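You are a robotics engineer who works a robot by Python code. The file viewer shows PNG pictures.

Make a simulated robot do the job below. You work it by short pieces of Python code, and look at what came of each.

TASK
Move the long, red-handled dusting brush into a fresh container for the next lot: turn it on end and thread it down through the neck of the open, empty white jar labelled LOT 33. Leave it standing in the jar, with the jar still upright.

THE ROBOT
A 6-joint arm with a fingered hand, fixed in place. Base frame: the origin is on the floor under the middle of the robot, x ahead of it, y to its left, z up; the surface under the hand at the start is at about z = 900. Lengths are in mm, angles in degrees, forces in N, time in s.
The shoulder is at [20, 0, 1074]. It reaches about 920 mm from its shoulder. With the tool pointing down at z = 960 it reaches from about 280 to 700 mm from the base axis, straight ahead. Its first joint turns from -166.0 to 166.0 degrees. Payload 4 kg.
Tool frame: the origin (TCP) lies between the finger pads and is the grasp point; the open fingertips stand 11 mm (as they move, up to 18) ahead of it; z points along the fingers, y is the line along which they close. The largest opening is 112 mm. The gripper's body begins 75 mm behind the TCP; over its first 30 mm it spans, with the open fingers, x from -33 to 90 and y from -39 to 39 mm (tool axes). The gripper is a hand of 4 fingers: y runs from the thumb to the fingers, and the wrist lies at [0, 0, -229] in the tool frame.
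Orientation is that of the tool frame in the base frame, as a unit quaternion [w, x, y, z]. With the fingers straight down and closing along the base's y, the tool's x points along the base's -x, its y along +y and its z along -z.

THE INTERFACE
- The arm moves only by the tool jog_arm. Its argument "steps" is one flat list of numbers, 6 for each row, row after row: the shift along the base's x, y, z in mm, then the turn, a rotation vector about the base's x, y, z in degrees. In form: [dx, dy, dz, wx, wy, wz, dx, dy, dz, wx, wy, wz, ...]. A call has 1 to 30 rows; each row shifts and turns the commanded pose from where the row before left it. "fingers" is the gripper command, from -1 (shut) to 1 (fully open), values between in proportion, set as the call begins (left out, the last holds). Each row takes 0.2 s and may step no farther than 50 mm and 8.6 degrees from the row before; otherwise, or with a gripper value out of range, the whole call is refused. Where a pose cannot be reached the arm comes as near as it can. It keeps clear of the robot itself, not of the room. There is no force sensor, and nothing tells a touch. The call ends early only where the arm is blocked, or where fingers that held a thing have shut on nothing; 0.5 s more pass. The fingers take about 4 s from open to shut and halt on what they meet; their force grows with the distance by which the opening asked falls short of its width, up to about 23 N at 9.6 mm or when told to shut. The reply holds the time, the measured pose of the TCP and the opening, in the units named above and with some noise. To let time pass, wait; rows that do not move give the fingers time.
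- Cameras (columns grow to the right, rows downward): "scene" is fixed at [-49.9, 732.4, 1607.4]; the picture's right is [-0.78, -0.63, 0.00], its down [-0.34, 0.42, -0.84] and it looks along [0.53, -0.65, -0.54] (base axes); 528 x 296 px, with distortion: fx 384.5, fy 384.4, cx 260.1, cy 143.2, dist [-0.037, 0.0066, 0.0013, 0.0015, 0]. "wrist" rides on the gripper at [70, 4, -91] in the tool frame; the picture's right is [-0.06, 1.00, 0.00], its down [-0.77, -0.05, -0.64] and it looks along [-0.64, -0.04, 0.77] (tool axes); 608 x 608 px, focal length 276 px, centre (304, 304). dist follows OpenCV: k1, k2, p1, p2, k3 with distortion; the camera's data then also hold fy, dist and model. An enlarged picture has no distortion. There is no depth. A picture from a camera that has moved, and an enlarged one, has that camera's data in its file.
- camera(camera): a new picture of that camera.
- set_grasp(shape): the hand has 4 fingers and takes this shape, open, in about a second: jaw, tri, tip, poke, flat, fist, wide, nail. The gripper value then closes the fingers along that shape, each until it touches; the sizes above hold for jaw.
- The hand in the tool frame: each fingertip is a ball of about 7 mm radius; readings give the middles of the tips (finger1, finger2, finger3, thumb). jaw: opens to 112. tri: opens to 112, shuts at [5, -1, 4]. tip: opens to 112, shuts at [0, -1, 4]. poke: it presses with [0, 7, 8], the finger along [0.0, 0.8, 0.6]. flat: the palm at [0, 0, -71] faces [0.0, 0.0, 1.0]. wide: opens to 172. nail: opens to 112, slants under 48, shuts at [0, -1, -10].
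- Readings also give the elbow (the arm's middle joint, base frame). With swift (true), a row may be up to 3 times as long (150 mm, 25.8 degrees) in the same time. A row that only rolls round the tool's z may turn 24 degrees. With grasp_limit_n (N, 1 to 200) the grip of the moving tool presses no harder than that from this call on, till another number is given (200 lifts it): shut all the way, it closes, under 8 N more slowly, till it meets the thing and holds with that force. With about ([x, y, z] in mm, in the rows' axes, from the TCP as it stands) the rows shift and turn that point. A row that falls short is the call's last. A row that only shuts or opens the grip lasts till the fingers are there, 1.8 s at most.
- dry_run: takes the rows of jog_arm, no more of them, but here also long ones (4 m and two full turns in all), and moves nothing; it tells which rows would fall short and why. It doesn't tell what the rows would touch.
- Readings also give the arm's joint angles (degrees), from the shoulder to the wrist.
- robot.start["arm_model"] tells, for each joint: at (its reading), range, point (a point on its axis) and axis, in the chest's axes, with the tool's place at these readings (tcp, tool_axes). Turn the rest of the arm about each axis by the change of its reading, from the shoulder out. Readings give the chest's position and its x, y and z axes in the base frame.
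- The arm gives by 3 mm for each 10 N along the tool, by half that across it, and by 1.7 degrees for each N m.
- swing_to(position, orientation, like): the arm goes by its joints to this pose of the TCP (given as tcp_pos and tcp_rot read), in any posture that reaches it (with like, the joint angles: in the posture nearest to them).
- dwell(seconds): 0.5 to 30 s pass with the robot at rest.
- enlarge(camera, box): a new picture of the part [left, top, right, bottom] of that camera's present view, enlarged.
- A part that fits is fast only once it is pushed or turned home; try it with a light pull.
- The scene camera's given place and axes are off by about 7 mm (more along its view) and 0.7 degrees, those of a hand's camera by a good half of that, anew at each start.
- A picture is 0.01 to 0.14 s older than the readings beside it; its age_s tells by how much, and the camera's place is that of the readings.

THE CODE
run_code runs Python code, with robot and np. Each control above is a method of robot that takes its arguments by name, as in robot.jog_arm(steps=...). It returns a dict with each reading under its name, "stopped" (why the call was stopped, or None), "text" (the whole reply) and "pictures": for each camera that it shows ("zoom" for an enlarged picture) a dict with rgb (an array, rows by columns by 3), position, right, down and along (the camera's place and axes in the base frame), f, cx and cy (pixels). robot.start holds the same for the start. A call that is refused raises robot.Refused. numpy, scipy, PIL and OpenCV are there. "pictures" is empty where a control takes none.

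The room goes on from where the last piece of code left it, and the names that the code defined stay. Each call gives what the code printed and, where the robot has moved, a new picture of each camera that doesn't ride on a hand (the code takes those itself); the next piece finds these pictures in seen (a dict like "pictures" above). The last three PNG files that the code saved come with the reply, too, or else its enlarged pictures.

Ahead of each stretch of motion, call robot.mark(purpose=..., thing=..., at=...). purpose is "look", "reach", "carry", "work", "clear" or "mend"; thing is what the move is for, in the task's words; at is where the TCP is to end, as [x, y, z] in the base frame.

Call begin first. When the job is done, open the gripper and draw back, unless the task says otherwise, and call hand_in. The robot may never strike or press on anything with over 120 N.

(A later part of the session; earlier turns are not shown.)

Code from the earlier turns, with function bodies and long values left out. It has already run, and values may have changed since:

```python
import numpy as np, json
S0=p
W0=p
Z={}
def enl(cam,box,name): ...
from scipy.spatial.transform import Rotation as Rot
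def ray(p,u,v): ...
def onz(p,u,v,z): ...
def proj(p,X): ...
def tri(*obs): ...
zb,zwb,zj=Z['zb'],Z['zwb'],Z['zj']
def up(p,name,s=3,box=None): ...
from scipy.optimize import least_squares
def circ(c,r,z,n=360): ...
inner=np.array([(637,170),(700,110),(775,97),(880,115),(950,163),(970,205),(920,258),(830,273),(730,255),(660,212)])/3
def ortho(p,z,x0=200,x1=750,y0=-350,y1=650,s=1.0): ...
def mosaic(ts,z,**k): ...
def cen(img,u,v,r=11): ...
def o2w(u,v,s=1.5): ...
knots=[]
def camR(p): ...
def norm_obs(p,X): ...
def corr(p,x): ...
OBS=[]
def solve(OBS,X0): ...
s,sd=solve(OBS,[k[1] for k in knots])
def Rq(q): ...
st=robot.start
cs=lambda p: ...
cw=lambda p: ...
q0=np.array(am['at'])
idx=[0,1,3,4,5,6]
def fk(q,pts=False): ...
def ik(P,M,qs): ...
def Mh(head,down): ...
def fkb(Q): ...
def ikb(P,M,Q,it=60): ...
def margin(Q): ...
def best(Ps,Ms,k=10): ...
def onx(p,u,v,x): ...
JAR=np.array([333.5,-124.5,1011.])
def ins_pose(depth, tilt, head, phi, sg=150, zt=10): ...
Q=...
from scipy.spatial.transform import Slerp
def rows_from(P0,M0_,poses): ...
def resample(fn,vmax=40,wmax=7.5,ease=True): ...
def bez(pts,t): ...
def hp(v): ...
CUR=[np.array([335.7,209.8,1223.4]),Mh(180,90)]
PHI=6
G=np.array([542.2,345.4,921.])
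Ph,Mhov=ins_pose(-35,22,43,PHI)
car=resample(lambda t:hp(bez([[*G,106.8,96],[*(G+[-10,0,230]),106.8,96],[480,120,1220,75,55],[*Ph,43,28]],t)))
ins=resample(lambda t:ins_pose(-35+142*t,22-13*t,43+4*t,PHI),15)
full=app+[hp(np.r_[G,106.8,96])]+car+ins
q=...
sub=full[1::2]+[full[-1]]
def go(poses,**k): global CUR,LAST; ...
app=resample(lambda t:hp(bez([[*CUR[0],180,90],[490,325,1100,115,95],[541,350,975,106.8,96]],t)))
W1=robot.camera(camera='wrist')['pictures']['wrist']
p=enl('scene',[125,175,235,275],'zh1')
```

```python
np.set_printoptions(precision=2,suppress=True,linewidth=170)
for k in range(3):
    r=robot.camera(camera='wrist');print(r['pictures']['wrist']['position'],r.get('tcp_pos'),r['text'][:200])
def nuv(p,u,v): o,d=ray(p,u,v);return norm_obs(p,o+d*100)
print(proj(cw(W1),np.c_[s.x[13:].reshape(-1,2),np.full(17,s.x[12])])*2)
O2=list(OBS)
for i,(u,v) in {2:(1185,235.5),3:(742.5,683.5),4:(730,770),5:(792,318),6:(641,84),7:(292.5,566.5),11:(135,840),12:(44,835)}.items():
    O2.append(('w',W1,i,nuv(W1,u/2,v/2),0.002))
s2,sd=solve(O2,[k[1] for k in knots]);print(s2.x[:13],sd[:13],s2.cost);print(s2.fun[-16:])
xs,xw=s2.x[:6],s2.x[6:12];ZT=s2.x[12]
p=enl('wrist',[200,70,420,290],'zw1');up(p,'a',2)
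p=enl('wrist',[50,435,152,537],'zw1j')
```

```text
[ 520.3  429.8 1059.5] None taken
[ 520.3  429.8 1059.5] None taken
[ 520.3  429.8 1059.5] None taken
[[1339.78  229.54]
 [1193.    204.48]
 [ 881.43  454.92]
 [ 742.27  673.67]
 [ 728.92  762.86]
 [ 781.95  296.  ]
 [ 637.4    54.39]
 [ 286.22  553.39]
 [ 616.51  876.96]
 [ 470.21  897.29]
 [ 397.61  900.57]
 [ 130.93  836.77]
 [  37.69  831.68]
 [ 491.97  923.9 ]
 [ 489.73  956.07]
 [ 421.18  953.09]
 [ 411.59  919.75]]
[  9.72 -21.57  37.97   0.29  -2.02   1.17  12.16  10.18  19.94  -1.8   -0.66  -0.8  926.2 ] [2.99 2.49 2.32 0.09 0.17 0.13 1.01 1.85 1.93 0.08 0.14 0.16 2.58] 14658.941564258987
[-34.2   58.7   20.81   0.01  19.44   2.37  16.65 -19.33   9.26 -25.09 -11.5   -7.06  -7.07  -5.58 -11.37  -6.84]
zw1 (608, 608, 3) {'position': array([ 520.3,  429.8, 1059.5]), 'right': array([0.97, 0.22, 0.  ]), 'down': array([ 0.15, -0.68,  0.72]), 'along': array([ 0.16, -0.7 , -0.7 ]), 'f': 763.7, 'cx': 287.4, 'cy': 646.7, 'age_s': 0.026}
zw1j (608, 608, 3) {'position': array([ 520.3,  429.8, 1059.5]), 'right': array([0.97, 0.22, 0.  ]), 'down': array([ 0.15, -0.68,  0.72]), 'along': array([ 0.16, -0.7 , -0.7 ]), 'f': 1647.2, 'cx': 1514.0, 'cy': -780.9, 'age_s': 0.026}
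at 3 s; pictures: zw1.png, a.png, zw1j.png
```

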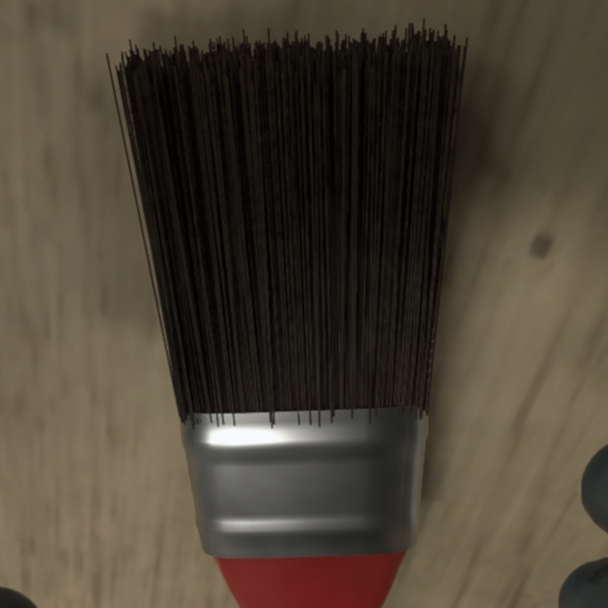

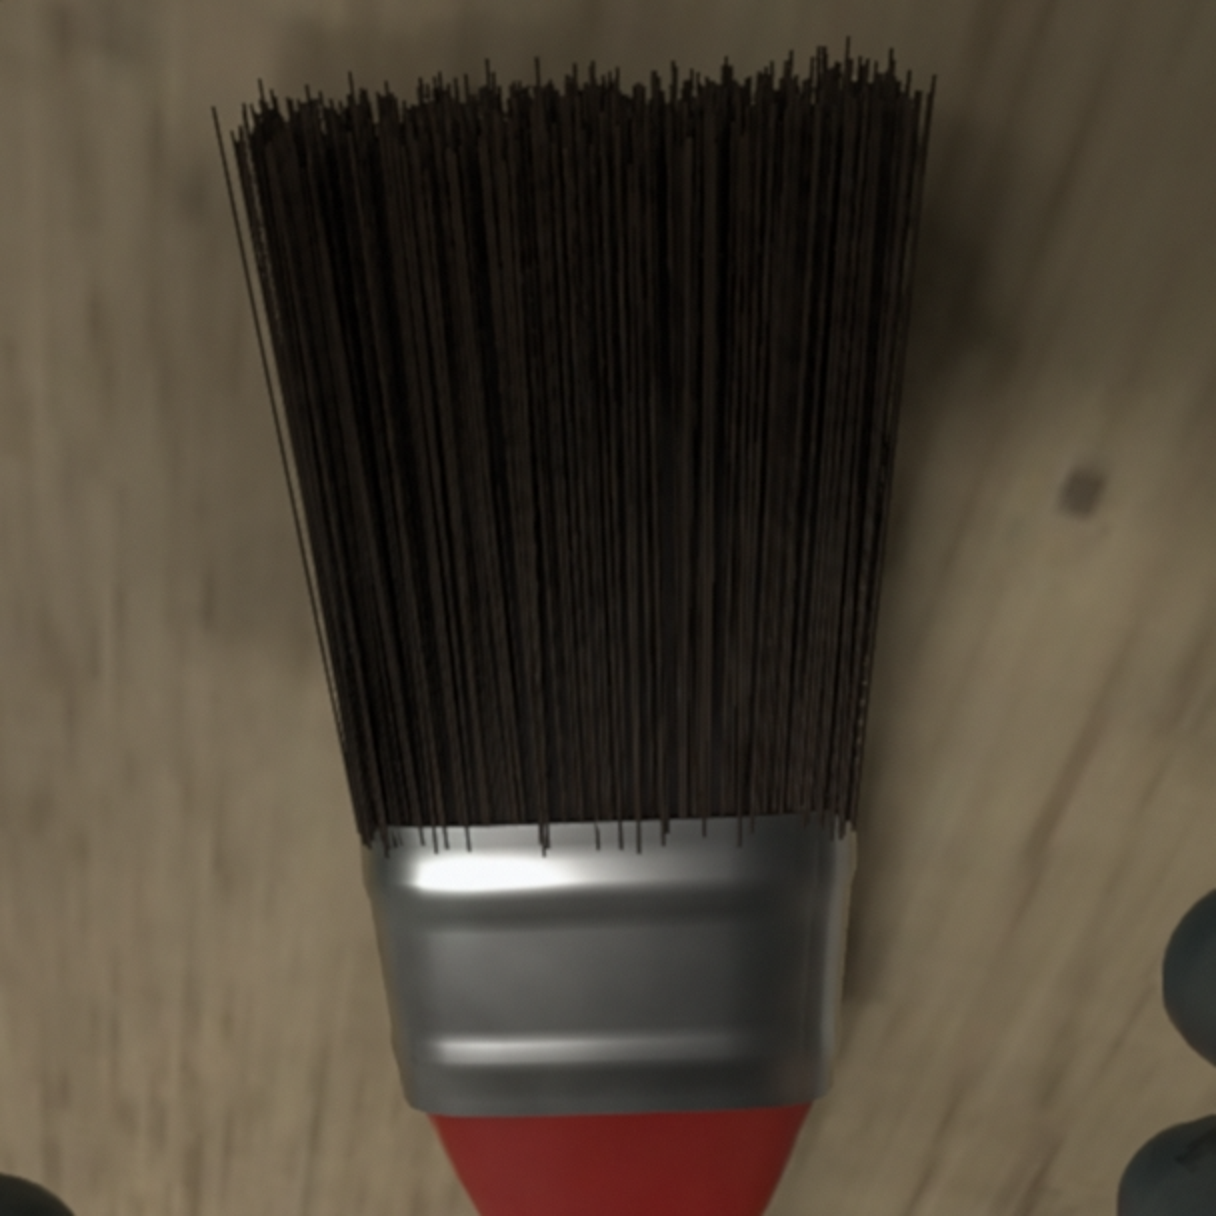

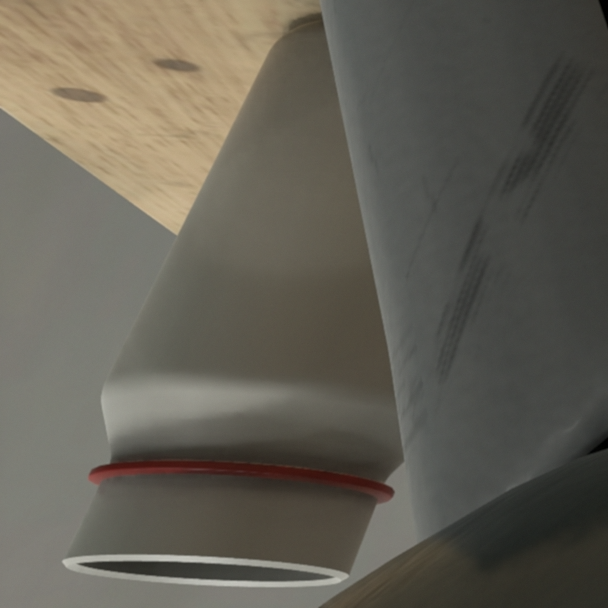

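```python
O2=list(OBS)
for i,(u,v) in {1:(1185,235.5),3:(742.5,683.5),4:(730,770),5:(792,318),6:(641,84),7:(292.5,566.5),11:(135,840),12:(44,835)}.items():
    O2.append(('w',W1,i,nuv(W1,u/2,v/2),0.002))
R1=LAST
def tipsof(r): return Rq(r['tcp_rot']).apply(np.array(r['fingertips']))+r['tcp_pos']
t0,t1=tipsof(st),tipsof(R1)
FIX=[]
for X,(u,v) in zip(t0,[(697,774),(598,732),(506,694),(1058,406)]): FIX.append(('s',S0,X,nuv(Z['zh'],u/3,v/3),0.003))
for X,(u,v) in zip(t1[:3],[(493,419),(534,366),(573,315)]): FIX.append(('s',S0,X,nuv(Z['zh1'],u/3,v/3),0.002))
def solve2(OBS,X0,FIX,pics):
    n=len(X0);m=len(pics)
    def cam(c,p,x):
        if c=='s': return corr(p,x[:6])
        k=[p is q for q in pics].index(True);return corr(p,x[6:12]+x[13+6*k:19+6*k])
    def res(x):
        r=[x[:3]/np.array([5,5,8]),x[3:6]/0.5,x[6:9]/3,x[9:12]/0.3,[(x[12]-900)/8],x[13:13+6*m]/np.tile([.5,.5,.5,.1,.1,.1],m)]
        P=np.c_[x[13+6*m:].reshape(n,2),np.full(n,x[12])]
        C={id(p):cam('w',p,x) for p in pics};C[id(S0)]=cam('s',S0,x)
        for c,p,i,o,s in OBS: r.append((norm_obs(C[id(p)],P[i])-o)/s)
        for c,p,X,o,s in FIX: r.append((norm_obs(C[id(p)],X)-o)/s)
        return np.concatenate(r)
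    s=least_squares(res,np.r_[np.zeros(12),900,np.zeros(6*m),np.array(X0)[:,:2].ravel()])
    return s,np.sqrt(np.diag(np.linalg.inv(s.jac.T@s.jac)))
for F in ([],FIX):
    s2,sd=solve2(O2,[k[1] for k in knots],F,[W0,W1]);print(s2.x[:13],sd[:13],s2.cost,s2.x[13:25]);print(s2.fun[-30:])
xs,xw=s2.x[:6],s2.x[6:12];ZT=s2.x[12]
c0=lambda p:corr(p,xw+s2.x[13:19]);c1=lambda p:corr(p,xw+s2.x[19:25])
print('tips in wrist',proj(c1(W1),t1)*2)
print('hole',tri((cs(zb),344,43.5),(c0(zwb),62,395),(c1(W1),631.5/2,730.5/2)))
a,b,c=cs(Z['zb2']),c0(Z['zwb2']),c1(Z['zw1'])
print('far bristle',tri((b,1040/2,580/2),(c,935/2,76/2)))
print('mid bristle root',tri((b,587/2,519/2),(c,544/2,854/2)))
for z in (ZT+12,ZT+16):
    P=np.array([onz(c,u/2,v/2,z) for u,v in [(362,848),(857,835),(408,1100),(832,1090),(235,130),(925,95)]]);print(P,np.linalg.norm(P[0::2]-P[1::2],axis=1),(P[0::2]+P[1::2])/2)
print('jar',tri((cs(Z['zj2']),803/3,185/3),(c1(Z['zw1j']),205,571)))
```

```text
[  3.47  -7.22   3.78   0.14  -0.14   1.02  -1.48  -1.19   1.62   0.28  -0.35  -0.18 902.58] [3.1  2.61 3.73 0.11 0.18 0.13 1.25 2.03 2.08 0.11 0.15 0.17 2.76] 24.93136788198357 [ 0.03  0.1  -0.01  0.03 -0.04  0.03 -0.07 -0.13  0.05 -0.   -0.   -0.05]
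[-0.49 -0.39  0.09 -0.02  0.04  0.02 -0.12  0.44 -0.14  0.14  0.38  0.54 -0.01  0.34  0.87 -0.72  0.73 -0.35  0.12 -0.28 -2.43  0.15  0.75  0.88  0.31 -0.64  0.31  0.23
 -0.97  0.13]
[  4.67  -5.14   4.01   0.14  -0.19   1.03  -1.81  -2.99   2.96   0.29  -0.33  -0.19 900.05] [2.37 1.68 2.68 0.1  0.15 0.12 0.97 0.95 1.29 0.11 0.14 0.16 1.19] 26.033559216539455 [ 0.07  0.08 -0.05  0.03 -0.03  0.03 -0.12 -0.17  0.13  0.   -0.01 -0.05]
[ 0.84 -0.73  0.71 -0.38  0.1  -0.31 -2.45  0.14  0.74  0.91  0.33 -0.67  0.31  0.23 -0.95  0.12  0.3   0.17  0.39  0.53  0.39  0.16 -0.14  0.17 -0.3   0.02  0.35 -0.07
 -0.31 -0.07]
tips in wrist [[866.72 492.3 ]
 [840.75 579.16]
 [829.2  645.27]
 [397.42 603.67]]
hole (array([579.8 , 210.26, 914.17]), [0.3, 0.1, 0.2])
far bristle (array([547.35, 417.97, 915.73]), [0.2, 0.2])
mid bristle root (array([532.55, 352.1 , 917.02]), [0.1, 0.1])
[[514.67 345.71 912.05]
 [563.93 358.57 912.05]
 [524.15 314.07 912.05]
 [572.64 326.81 912.05]
 [497.83 403.01 912.05]
 [547.67 416.58 912.05]] [50.91 50.14 51.65] [[539.3  352.14 912.05]
 [548.39 320.44 912.05]
 [522.75 409.79 912.05]]
[[514.78 348.05 916.05]
 [562.66 360.55 916.05]
 [523.99 317.29 916.05]
 [571.12 329.68 916.05]
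 [498.41 403.74 916.05]
 [546.86 416.94 916.05]] [49.49 48.74 50.21] [[538.72 354.3  916.05]
 [547.56 323.49 916.05]
 [522.63 410.34 916.05]]
jar (array([ 330.78, -122.79, 1012.89]), [0.0, 0.0])
at 3 s; pictures: none, as the robot has not moved
```

```python
def sync():
    global CUR
    CUR=[np.array(LAST['tcp_pos'],float),Rq(LAST['tcp_rot']).as_matrix()]
sync()
G=np.array([542.4,340.7,914.4]);MG=Mh(106,95)
def line(P1,M1,P0=None,M0_=None):
    P0=CUR[0].copy() if P0 is None else P0;M0_=CUR[1] if M0_ is None else M0_
    sl=Slerp([0,1],Rot.from_matrix([M0_,M1]));return lambda t:(P0+(np.array(P1)-P0)*t,sl(min(max(t,0),1)).as_matrix())
f=line(G,MG)
robot.mark(purpose='reach',thing='red-handled dusting brush',at=G.tolist())
r=go([f(t) for t in (.25,.55,.8,.94,1)],fingers=0.25)
W2=robot.camera(camera='wrist')['pictures']['wrist'];up(W2,'w',2)
p=enl('scene',[135,200,215,265],'zh2');up(p,'a',3)
print(tipsof(r))
```

```text
time: 4.2
tcp_pos: [544.2, 338.4, 915.1]
tcp_rot: [0.034, 0.6, 0.799, -0.027]
opening: 67.8
shape: jaw
fingertips: [[19.1, 41.2, 4.8], [0.5, 41.2, 4.7], [-19.1, 41.2, 4.8], [-0.2, -42.1, 2.6]]
joint angles: [-35.8, 57.5, 0.0, 60.6, 10.4, 63.2, 10.5]
elbow: [300.0, 203.6, 1249.7]
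joints allow a turn about the tool's z of: [160.0, -180.0]
chest position: [0.4, -1.0, 1074.4]
chest axes: [[1.0, 0.0, 0.0], [0.0, 1.0, 0.0], [0.0, 0.0, 1.0]]
stopped None err [ 1.8 -2.3  0.7] [-0.01  0.14  0.19]
zh2 (296, 528, 3) {'position': array([ -49.9,  732.4, 1607.4]), 'right': array([-0.78, -0.63,  0.  ]), 'down': array([-0.34,  0.42, -0.84]), 'along': array([ 0.53, -0.65, -0.54]), 'f': 1732.9, 'cx': 649.9, 'cy': -256.5, 'age_s': 0.049}
[[578.56 367.75 908.57]
 [583.73 349.97 910.28]
 [589.18 331.21 911.88]
 [503.88 326.26 912.63]]
at 4 s; pictures: scene, w.png, zh2.png, a.png
```

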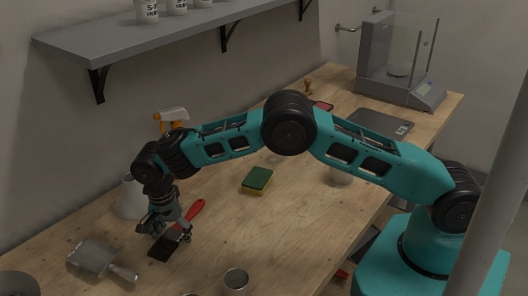

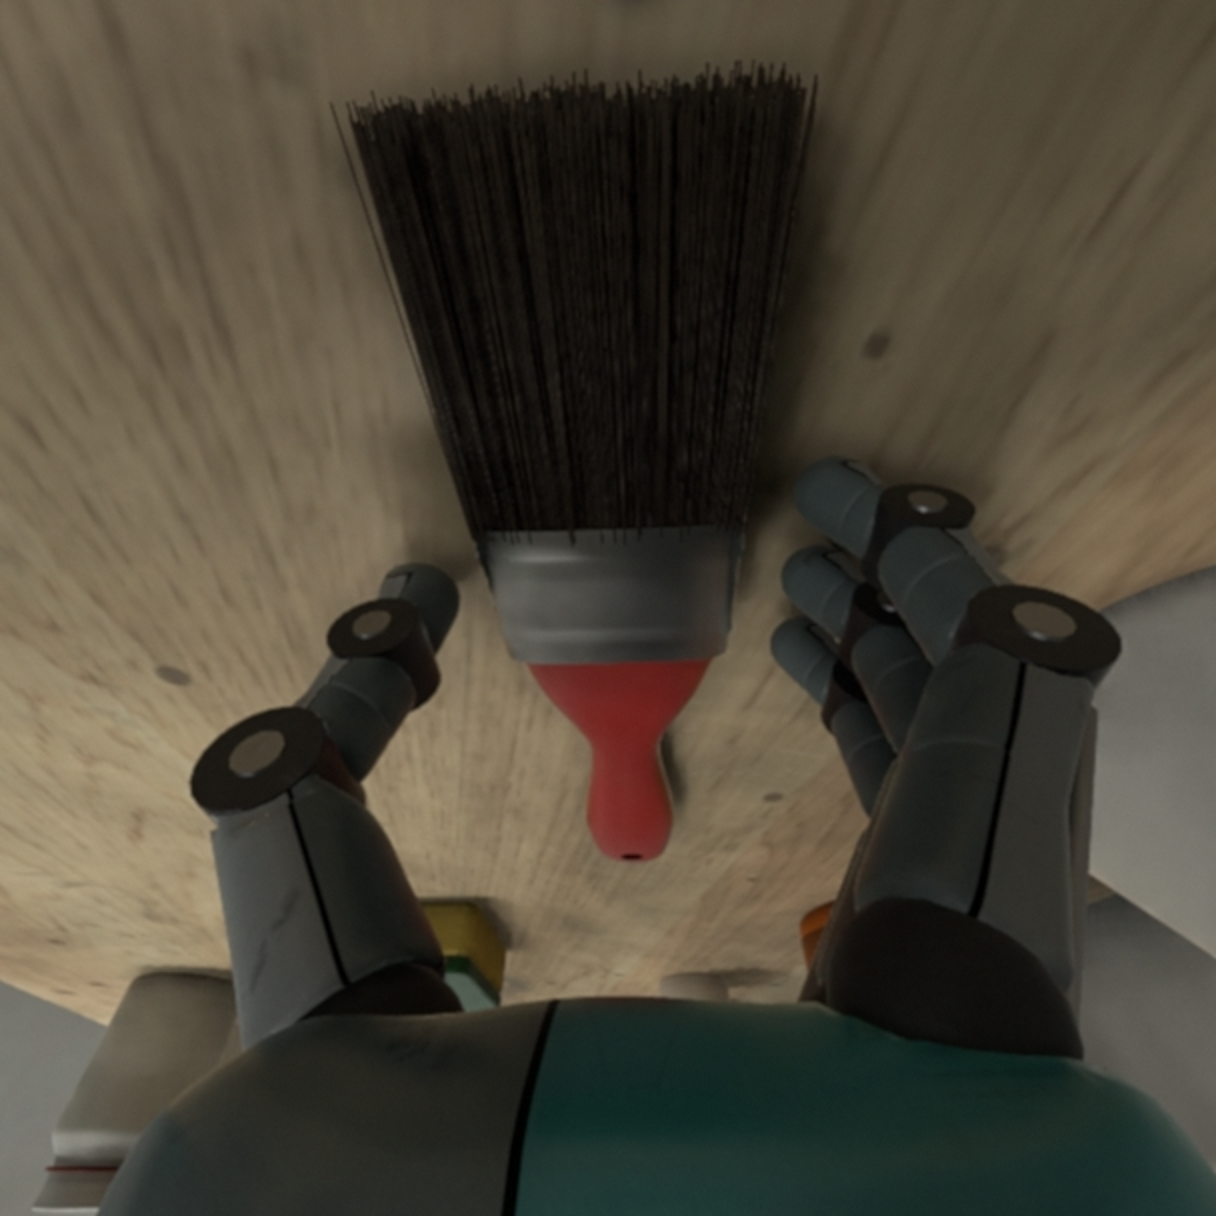

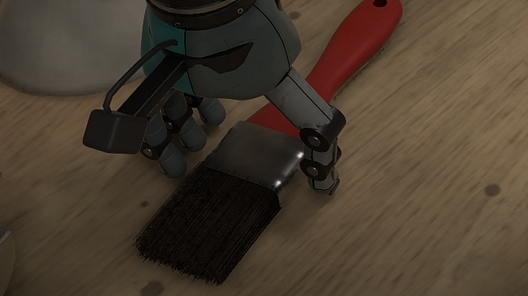

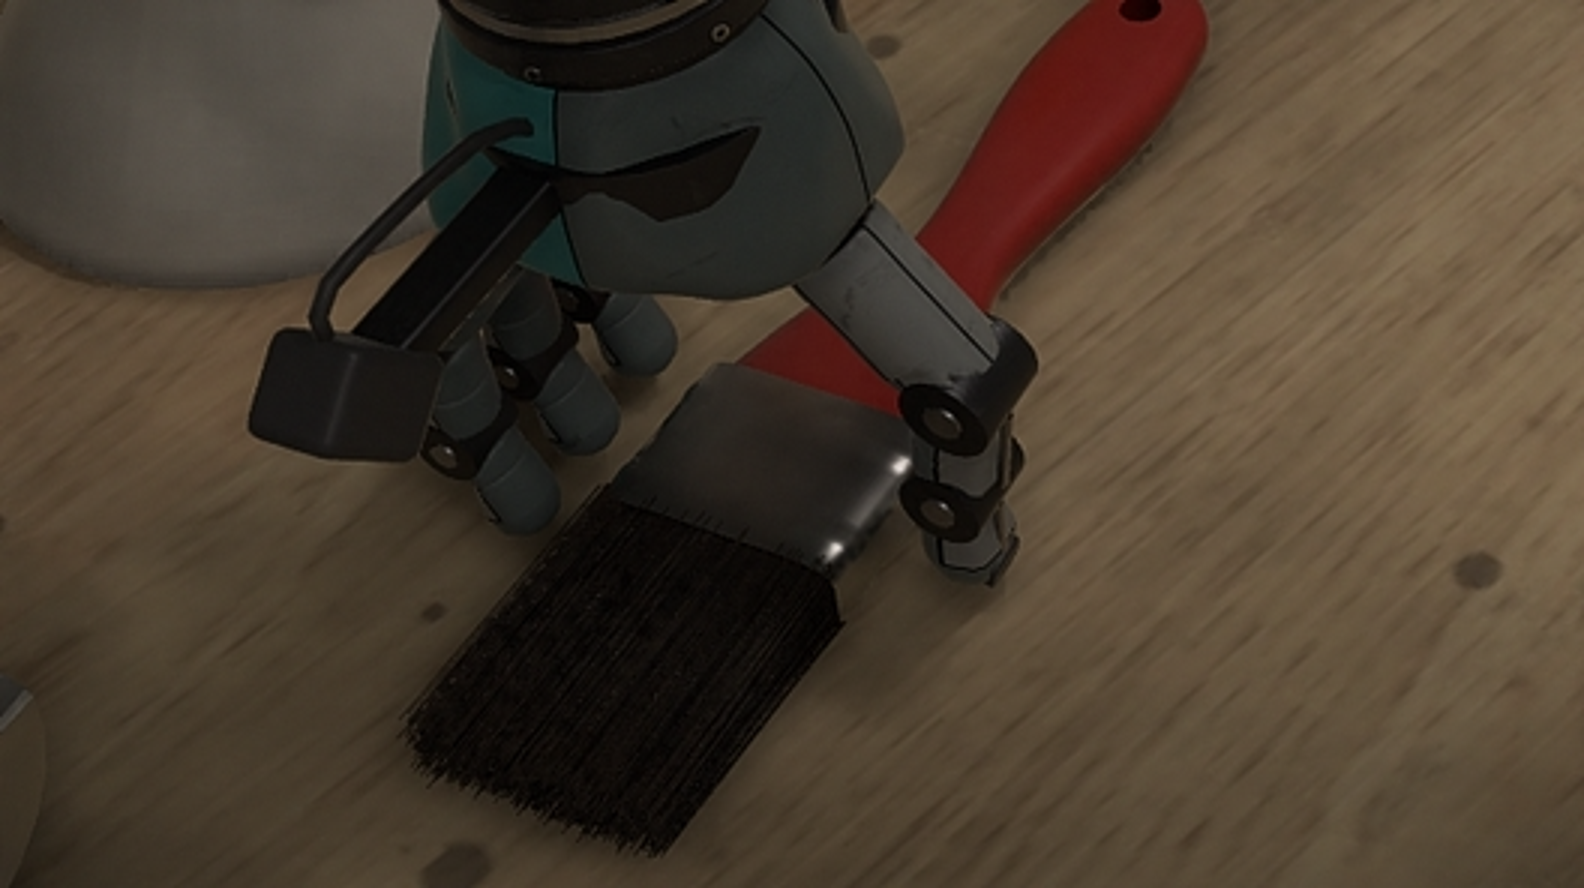

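```python
CUR=[G-np.array([-2.8,2.4,0.9]),Rot.from_rotvec(np.radians([0,0,0.3])).as_matrix()@MG]
r=go([(CUR[0]+[-1,1.2,-0.9],CUR[1])]*6,fingers=-1,grasp_limit_n=16)
W3=robot.camera(camera='wrist')['pictures']['wrist'];up(W3,'w',2)
p=enl('scene',[135,200,215,265],'zh3');up(p,'a',3)
print(tipsof(r));R3=r
```

```text
time: 5.9
tcp_pos: [542.7, 338.5, 914.8]
tcp_rot: [0.034, 0.6, 0.799, -0.025]
opening: 48.7
shape: jaw
fingertips: [[19.5, 28.2, 4.1], [-0.2, 30.1, 3.6], [-19.3, 27.8, 3.4], [0.5, -34.9, 3.3]]
joint angles: [-35.9, 57.5, 0.0, 60.8, 10.2, 62.9, 10.7]
elbow: [298.4, 205.0, 1255.1]
joints allow a turn about the tool's z of: [160.0, -180.0]
chest position: [0.4, -1.0, 1074.4]
chest axes: [[1.0, 0.0, 0.0], [0.0, 1.0, 0.0], [0.0, 0.0, 1.0]]
stopped None err [-1.5 -1.   2.2] [ 0.17 -0.   -0.11]
zh3 (296, 528, 3) {'position': array([ -49.9,  732.4, 1607.4]), 'right': array([-0.78, -0.63,  0.  ]), 'down': array([-0.34,  0.42, -0.84]), 'along': array([ 0.53, -0.65, -0.54]), 'f': 1732.9, 'cx': 649.9, 'cy': -256.5, 'age_s': 0.034}
[[564.46 364.69 909.09]
 [571.75 346.41 911.26]
 [574.84 327.51 913.06]
 [509.13 328.98 911.44]]
at 6 s; pictures: scene, w.png, zh3.png, a.png
```

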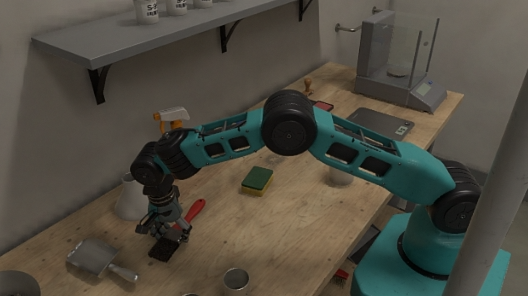

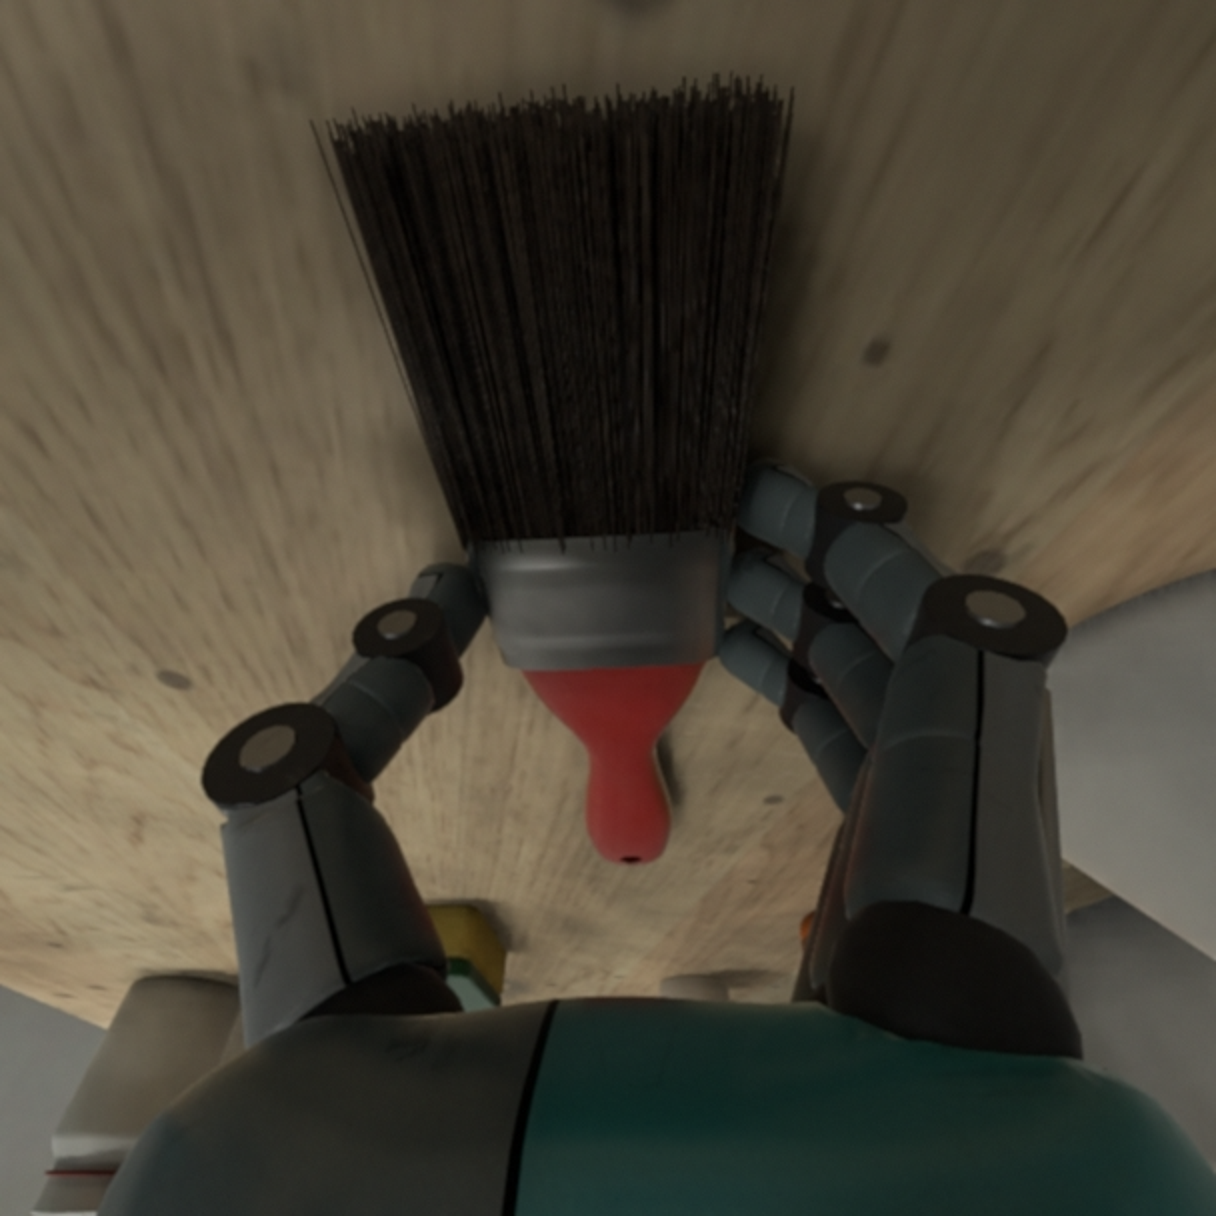

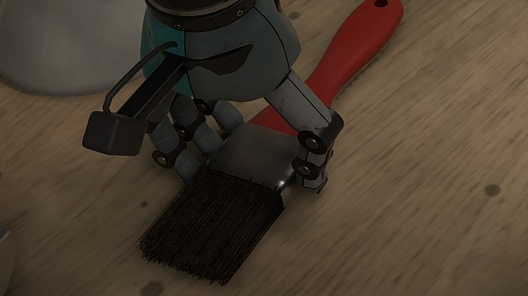

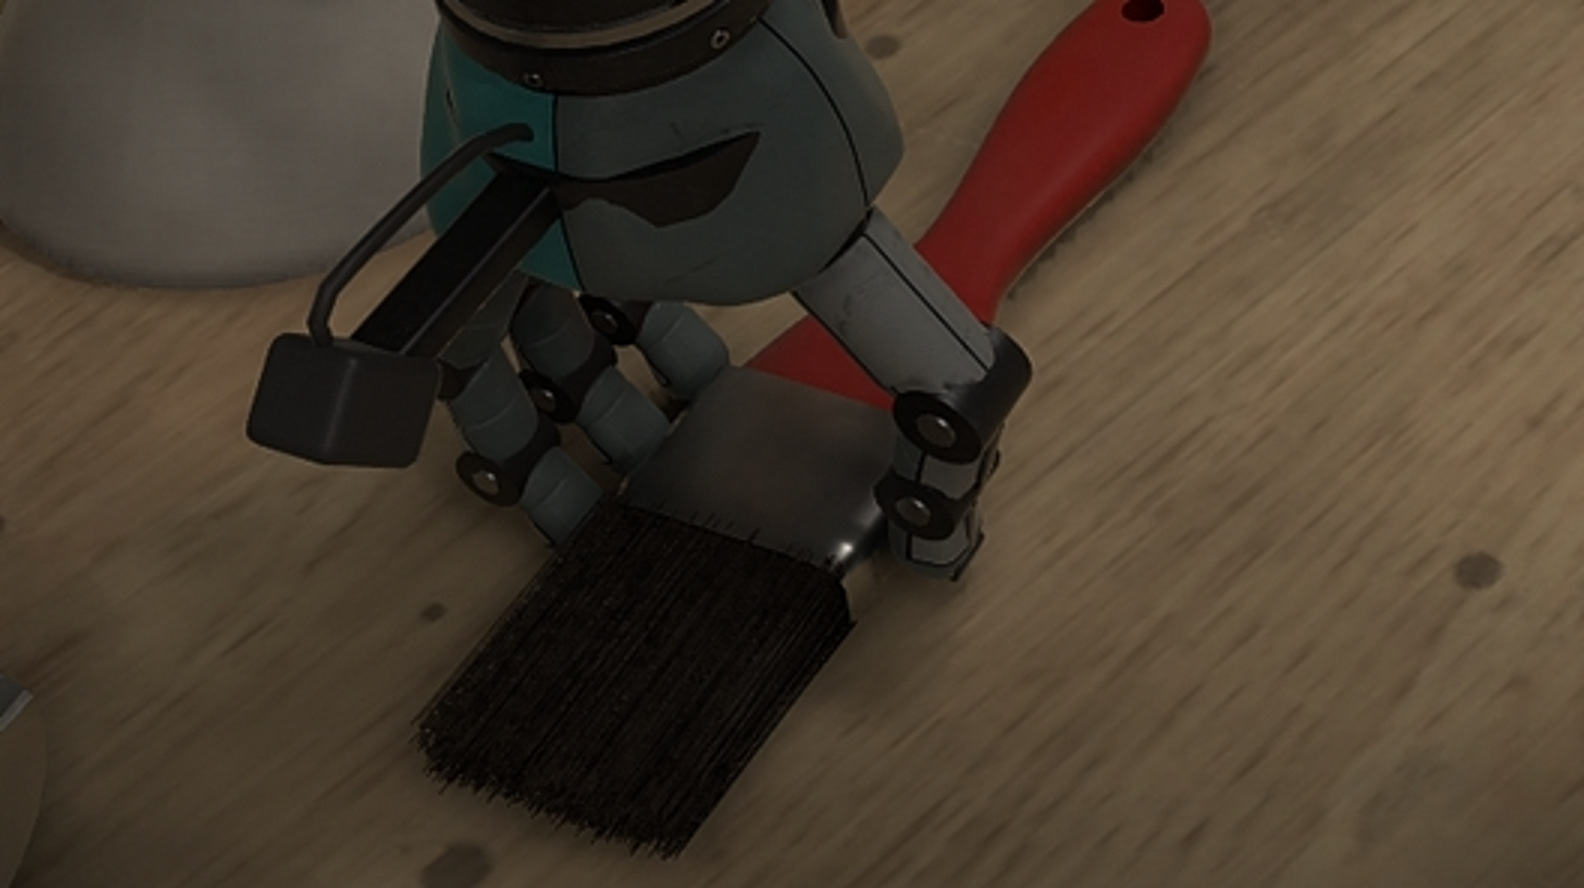

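```python
robot.mark(purpose='carry',thing='red-handled dusting brush',at=[375,-85,1188])
P0_=CUR[0].copy()
r=go([(P0_+[-d*0.1,-d*0.05,d],CUR[1]) for d in (7,20,42)])
W4=robot.camera(camera='wrist')['pictures']['wrist'];up(W4,'w',2)
p=enl('scene',[130,180,220,255],'zh4');up(p,'a',3);R4=r
```

```text
time: 7.0
tcp_pos: [539.8, 338.8, 956.3]
tcp_rot: [0.034, 0.6, 0.799, -0.025]
opening: 46.1
shape: jaw
fingertips: [[19.5, 28.2, 4.1], [-0.2, 28.1, 3.6], [-18.9, 26.8, 4.2], [0.5, -32.5, 3.4]]
joint angles: [-36.3, 54.1, 0.0, 59.8, 12.0, 67.3, 9.1]
elbow: [294.0, 200.0, 1274.0]
joints allow a turn about the tool's z of: [160.0, -180.0]
chest position: [0.4, -1.0, 1074.4]
chest axes: [[1.0, 0.0, 0.0], [0.0, 1.0, 0.0], [0.0, 0.0, 1.0]]
stopped None err [-0.2  1.4  1.7] [ 0.17 -0.   -0.11]
zh4 (296, 528, 3) {'position': array([ -49.9,  732.4, 1607.4]), 'right': array([-0.78, -0.63,  0.  ]), 'down': array([-0.34,  0.42, -0.84]), 'along': array([ 0.53, -0.65, -0.54]), 'f': 1503.8, 'cx': 598.9, 'cy': -144.0, 'age_s': 0.036}
at 7 s; pictures: scene, w.png, zh4.png, a.png
```

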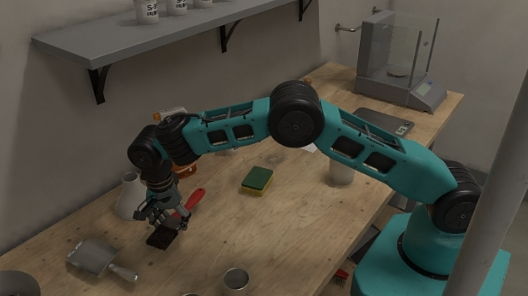

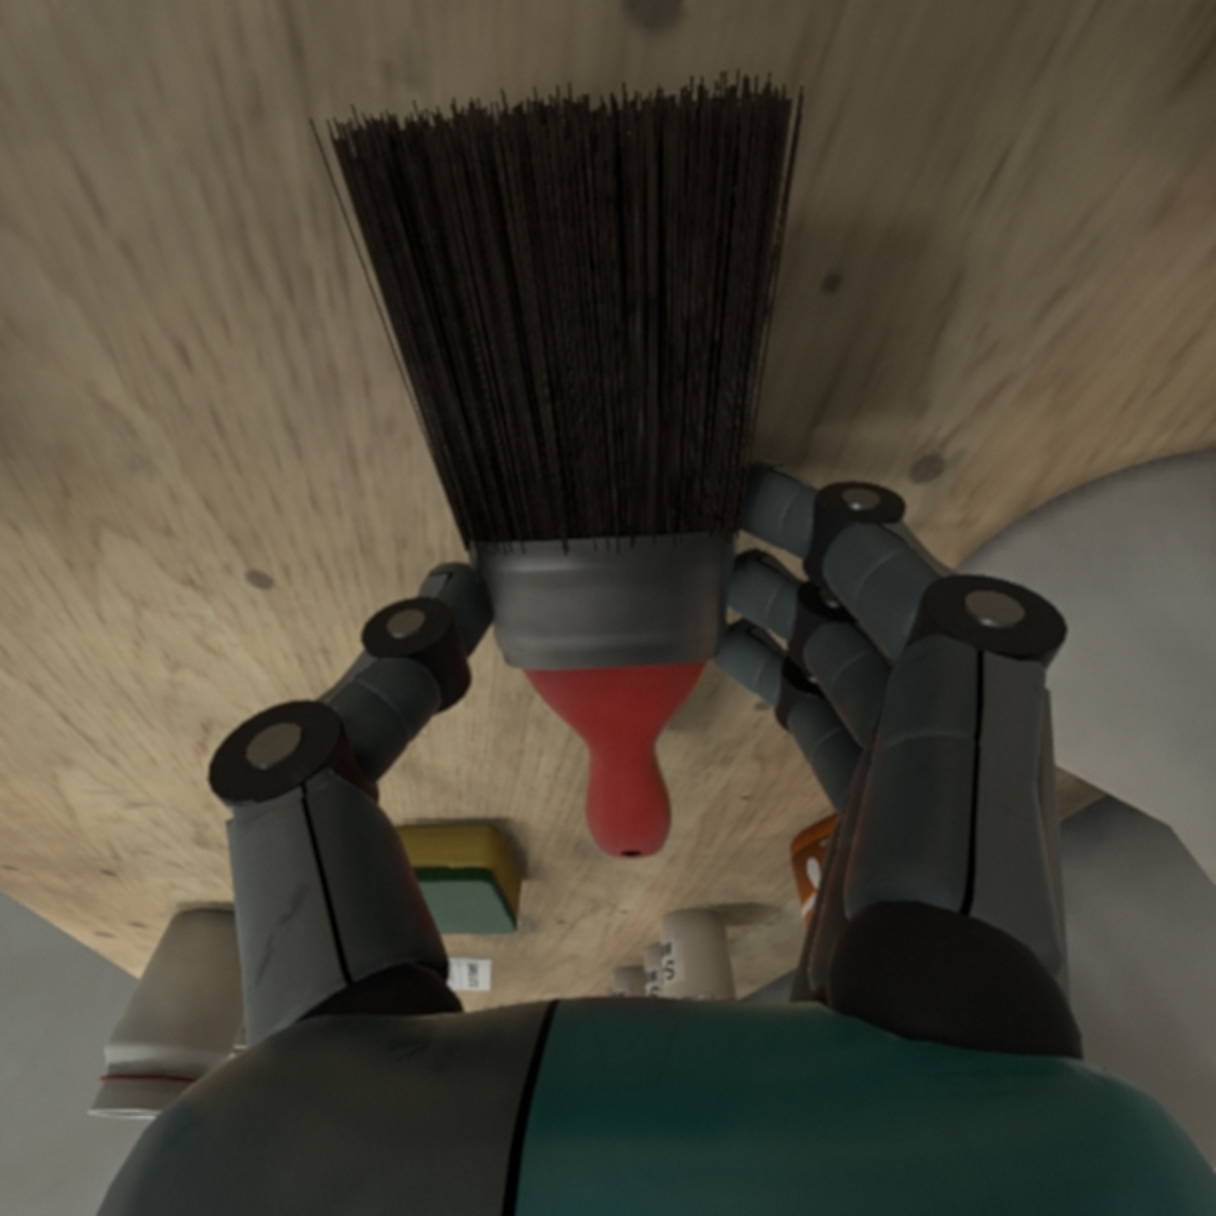

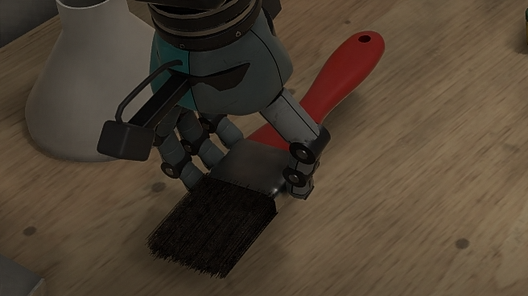

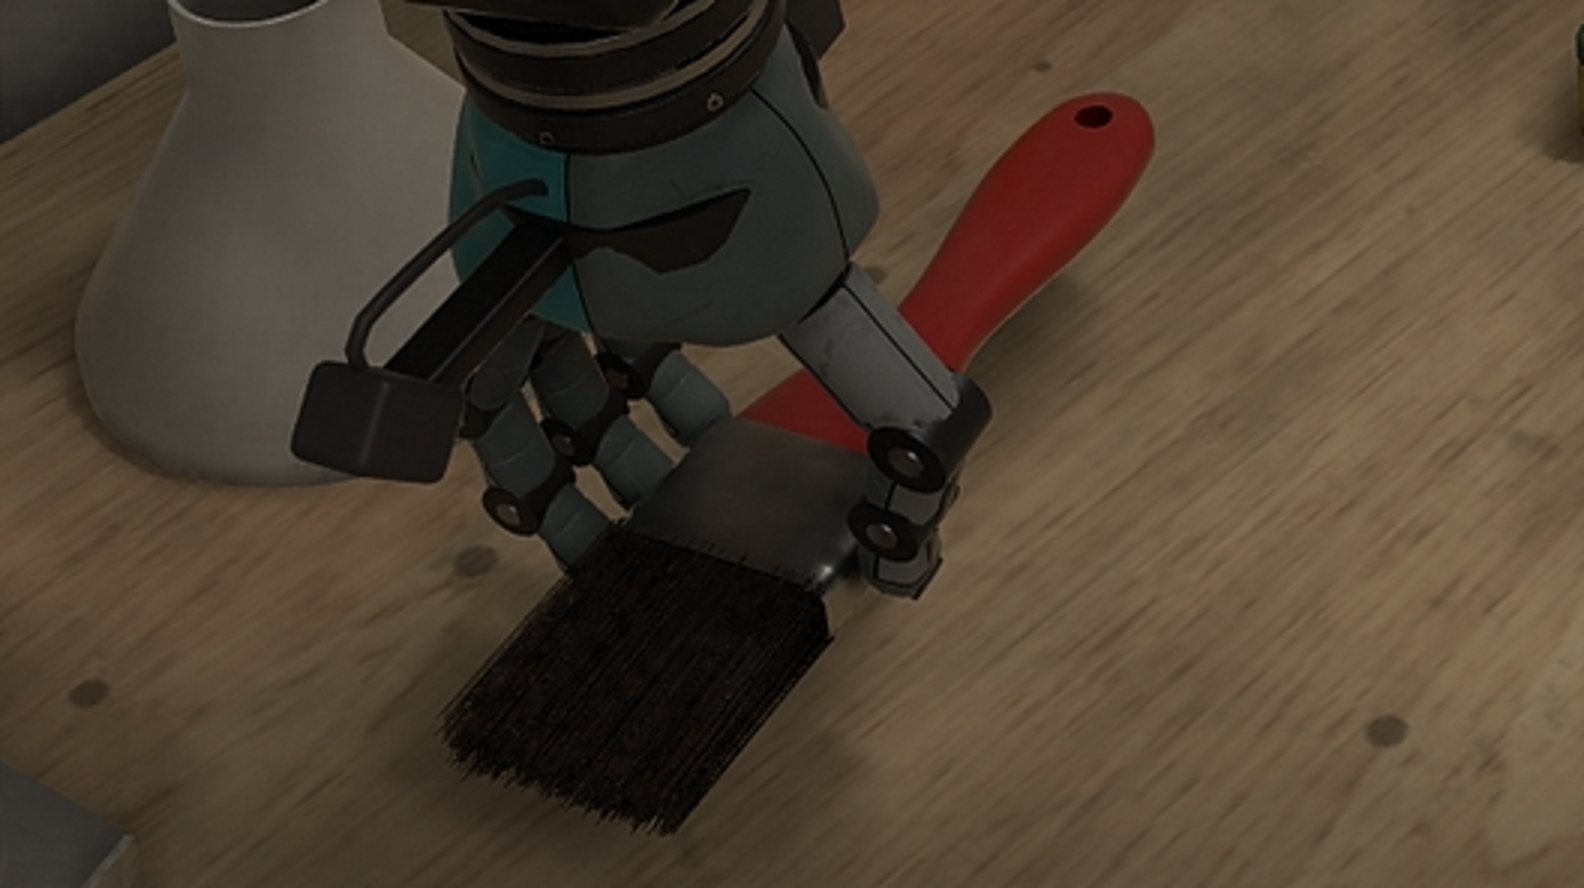

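```python
def totool(r,X): return Rq(r['tcp_rot']).inv().apply(np.array(X)-r['tcp_pos'])
h,e=tri((cs(Z['zh4']),1093/3,116/3),(cw(W4),630.5/2,853/2));print(h,e,totool(R4,h))
h,e=tri((cs(Z['zh4']),437/3,716/3),(cw(W4),802/2,88/2));print(h,e,totool(R4,h))
print(totool(R3,[579.8,210.3,914.2]))
# jar rim refit from three views
def rimfit(obs,x0):
    def f(x): return np.concatenate([[np.hypot(*(onz(p,u,v,x[2])[:2]-x[:2]))-x[3] for u,v in pts] for p,pts in obs])
    s_=least_squares(f,x0);return s_.x,np.abs(s_.fun).max()
rimobs=[(cs(Z['zj2']),inner),(c0(Z['zwj']),[(0,333),(40,375),(80,437),(97,492),(85,525),(50,545),(0,546)])]
print(rimfit(rimobs,[332,-124,1012,26]))
```

```text
[574.02 210.19 954.29] [0.7, 0.7] [-132.41   -3.01   13.22]
[540.4  416.1  959.87] [0.5, 0.5] [73.51 22.13 -9.78]
[-132.93   -0.13   11.85]
(array([ 332.08, -125.87, 1011.04,   26.42]), np.float64(0.6639524718572005))
at 7 s; pictures: none, as the robot has not moved
```

```python
JAR=np.array([332,-125,1011.3]);TIP=np.array([-145,-2,20.]);PHI=5.7
def bpose(depth,tilt,head,off=0):
    u=Mh(head,tilt)[:,0];M=Mh(head,tilt+PHI);tip=JAR+off*Mh(head,0)[:,2]-u*depth
    return tip-M@TIP,M
def check(poses,q=None):
    q=np.array(LAST['joint angles'])[idx][None] if q is None else q
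    for P,M in poses:
        q,e=ikb(P[None],M[None],q,25);_,_,ps,_=fkb(q)
        print(P.round(),q[0].round(),'e%.1f m%.0f'%(e[0],margin(q)[0]),'tip',(P+M@TIP).round(),'wr',ps[0,4].round())
Ph,Mhov=bpose(-28,22,42)
car=resample(lambda t:hp(bez([[*CUR[0],106.3,95],[510,310,1100,100,88],[450,90,1215,62,48],[*Ph,42,22+PHI]],t)),35,6.5)
check(car)
d=robot.dry_run(steps=rows_from(*CUR,car).ravel().tolist())['text'];print(d)
if 'every row is in reach' in d:
    robot.mark(purpose='carry',thing='red-handled dusting brush',at=Ph.round().tolist())
    R5=go(car)
    W5=robot.camera(camera='wrist')['pictures']['wrist'];up(W5,'w',2)
    p=enl('scene',[280,60,400,195],'zh5');up(p,'a',3)
```

```text
[536. 333. 971.] [-36.  52.  61.  10.  68.  11.] e0.0 m47 tip [573. 192. 961.] wr [ 532.  349. 1199.]
[ 529.  321. 1003.] [-33.  47.  65.   4.  68.  17.] e0.0 m47 tip [559. 179. 986.] wr [ 527.  327. 1231.]
[ 520.  304. 1032.] [-30.  42.  69.  -5.  68.  25.] e0.0 m47 tip [ 543.  161. 1007.] wr [ 522.  296. 1260.]
[ 511.  283. 1058.] [-26.  37.  74. -14.  66.  32.] e0.0 m49 tip [ 525.  141. 1023.] wr [ 514.  259. 1286.]
[ 502.  259. 1082.] [-21.  33.  79. -22.  63.  39.] e0.0 m52 tip [ 505.  120. 1036.] wr [ 504.  218. 1307.]
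[ 493.  233. 1103.] [-16.  28.  84. -29.  60.  45.] e0.0 m55 tip [ 485.   98. 1046.] wr [ 490.  174. 1324.]
[ 483.  206. 1121.] [-11.  24.  89. -35.  56.  48.] e0.0 m49 tip [ 466.   77. 1053.] wr [ 474.  129. 1336.]
[ 474.  178. 1136.] [ -5.  20.  94. -40.  52.  51.] e0.0 m44 tip [ 447.   57. 1058.] wr [ 455.   86. 1345.]
[ 464.  149. 1149.] [  2.  16.  99. -44.  48.  52.] e0.0 m40 tip [ 430.   37. 1062.] wr [ 434.   43. 1350.]
[ 454.  120. 1160.] [  8.  13. 104. -48.  43.  52.] e0.0 m36 tip [ 414.   18. 1064.] wr [ 410.    1. 1351.]
[ 443.   90. 1169.] [ 16.  10. 109. -53.  40.  51.] e0.0 m31 tip [ 399.   -1. 1064.] wr [ 384.  -39. 1349.]
[ 433.   59. 1176.] [ 24.   8. 114. -57.  36.  49.] e0.0 m27 tip [ 386.  -21. 1063.] wr [ 357.  -77. 1344.]
[ 421.   27. 1181.] [ 32.   7. 118. -61.  33.  47.] e0.0 m23 tip [ 373.  -41. 1060.] wr [ 328. -114. 1335.]
[ 409.   -6. 1183.] [ 41.   7. 122. -66.  30.  43.] e0.0 m18 tip [ 363.  -62. 1056.] wr [ 298. -148. 1323.]
[ 397.  -38. 1182.] [ 50.   8. 126. -70.  28.  39.] e0.0 m14 tip [ 353.  -84. 1050.] wr [ 269. -179. 1309.]
[ 384.  -70. 1178.] [ 57.  10. 129. -73.  27.  35.] e0.0 m11 tip [ 344. -106. 1042.] wr [ 241. -208. 1291.]
[ 378.  -86. 1175.] [ 61.  11. 130. -75.  27.  32.] e0.0 m9 tip [ 340. -118. 1037.] wr [ 228. -222. 1281.]
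every row is in reach
fingertips at the last pose, as now bent (base frame): [[406.0, -99.0, 1190.0], [399.0, -105.0, 1174.0], [392.0, -110.0, 1157.0], [358.0, -60.0, 1174.0]]
time: 10.7
tcp_pos: [377.3, -86.7, 1178.5]
tcp_rot: [-0.186, 0.8, 0.306, 0.481]
opening: 46.1
shape: jaw
fingertips: [[19.5, 28.2, 4.1], [-0.2, 28.1, 3.6], [-18.9, 26.8, 4.2], [0.5, -32.5, 3.4]]
joint angles: [61.3, 10.9, 0.0, 129.4, -75.1, 27.1, 32.9]
elbow: [72.8, -99.2, 1448.7]
joints allow a turn about the tool's z of: [140.0, -200.0]
chest position: [0.4, -1.0, 1074.4]
chest axes: [[1.0, 0.0, 0.0], [0.0, 1.0, 0.0], [0.0, 0.0, 1.0]]
stopped None err [-0.76 -0.48  3.56] [ 0.01  0.27 -0.02]
zh5 (296, 528, 3) {'position': array([ -49.9,  732.4, 1607.4]), 'right': array([-0.78, -0.63,  0.  ]), 'down': array([-0.34,  0.42, -0.84]), 'along': array([ 0.53, -0.65, -0.54]), 'f': 839.1, 'cx': 88.8, 'cy': 182.8, 'age_s': 0.024}
at 11 s; pictures: scene, w.png, zh5.png, a.png
```

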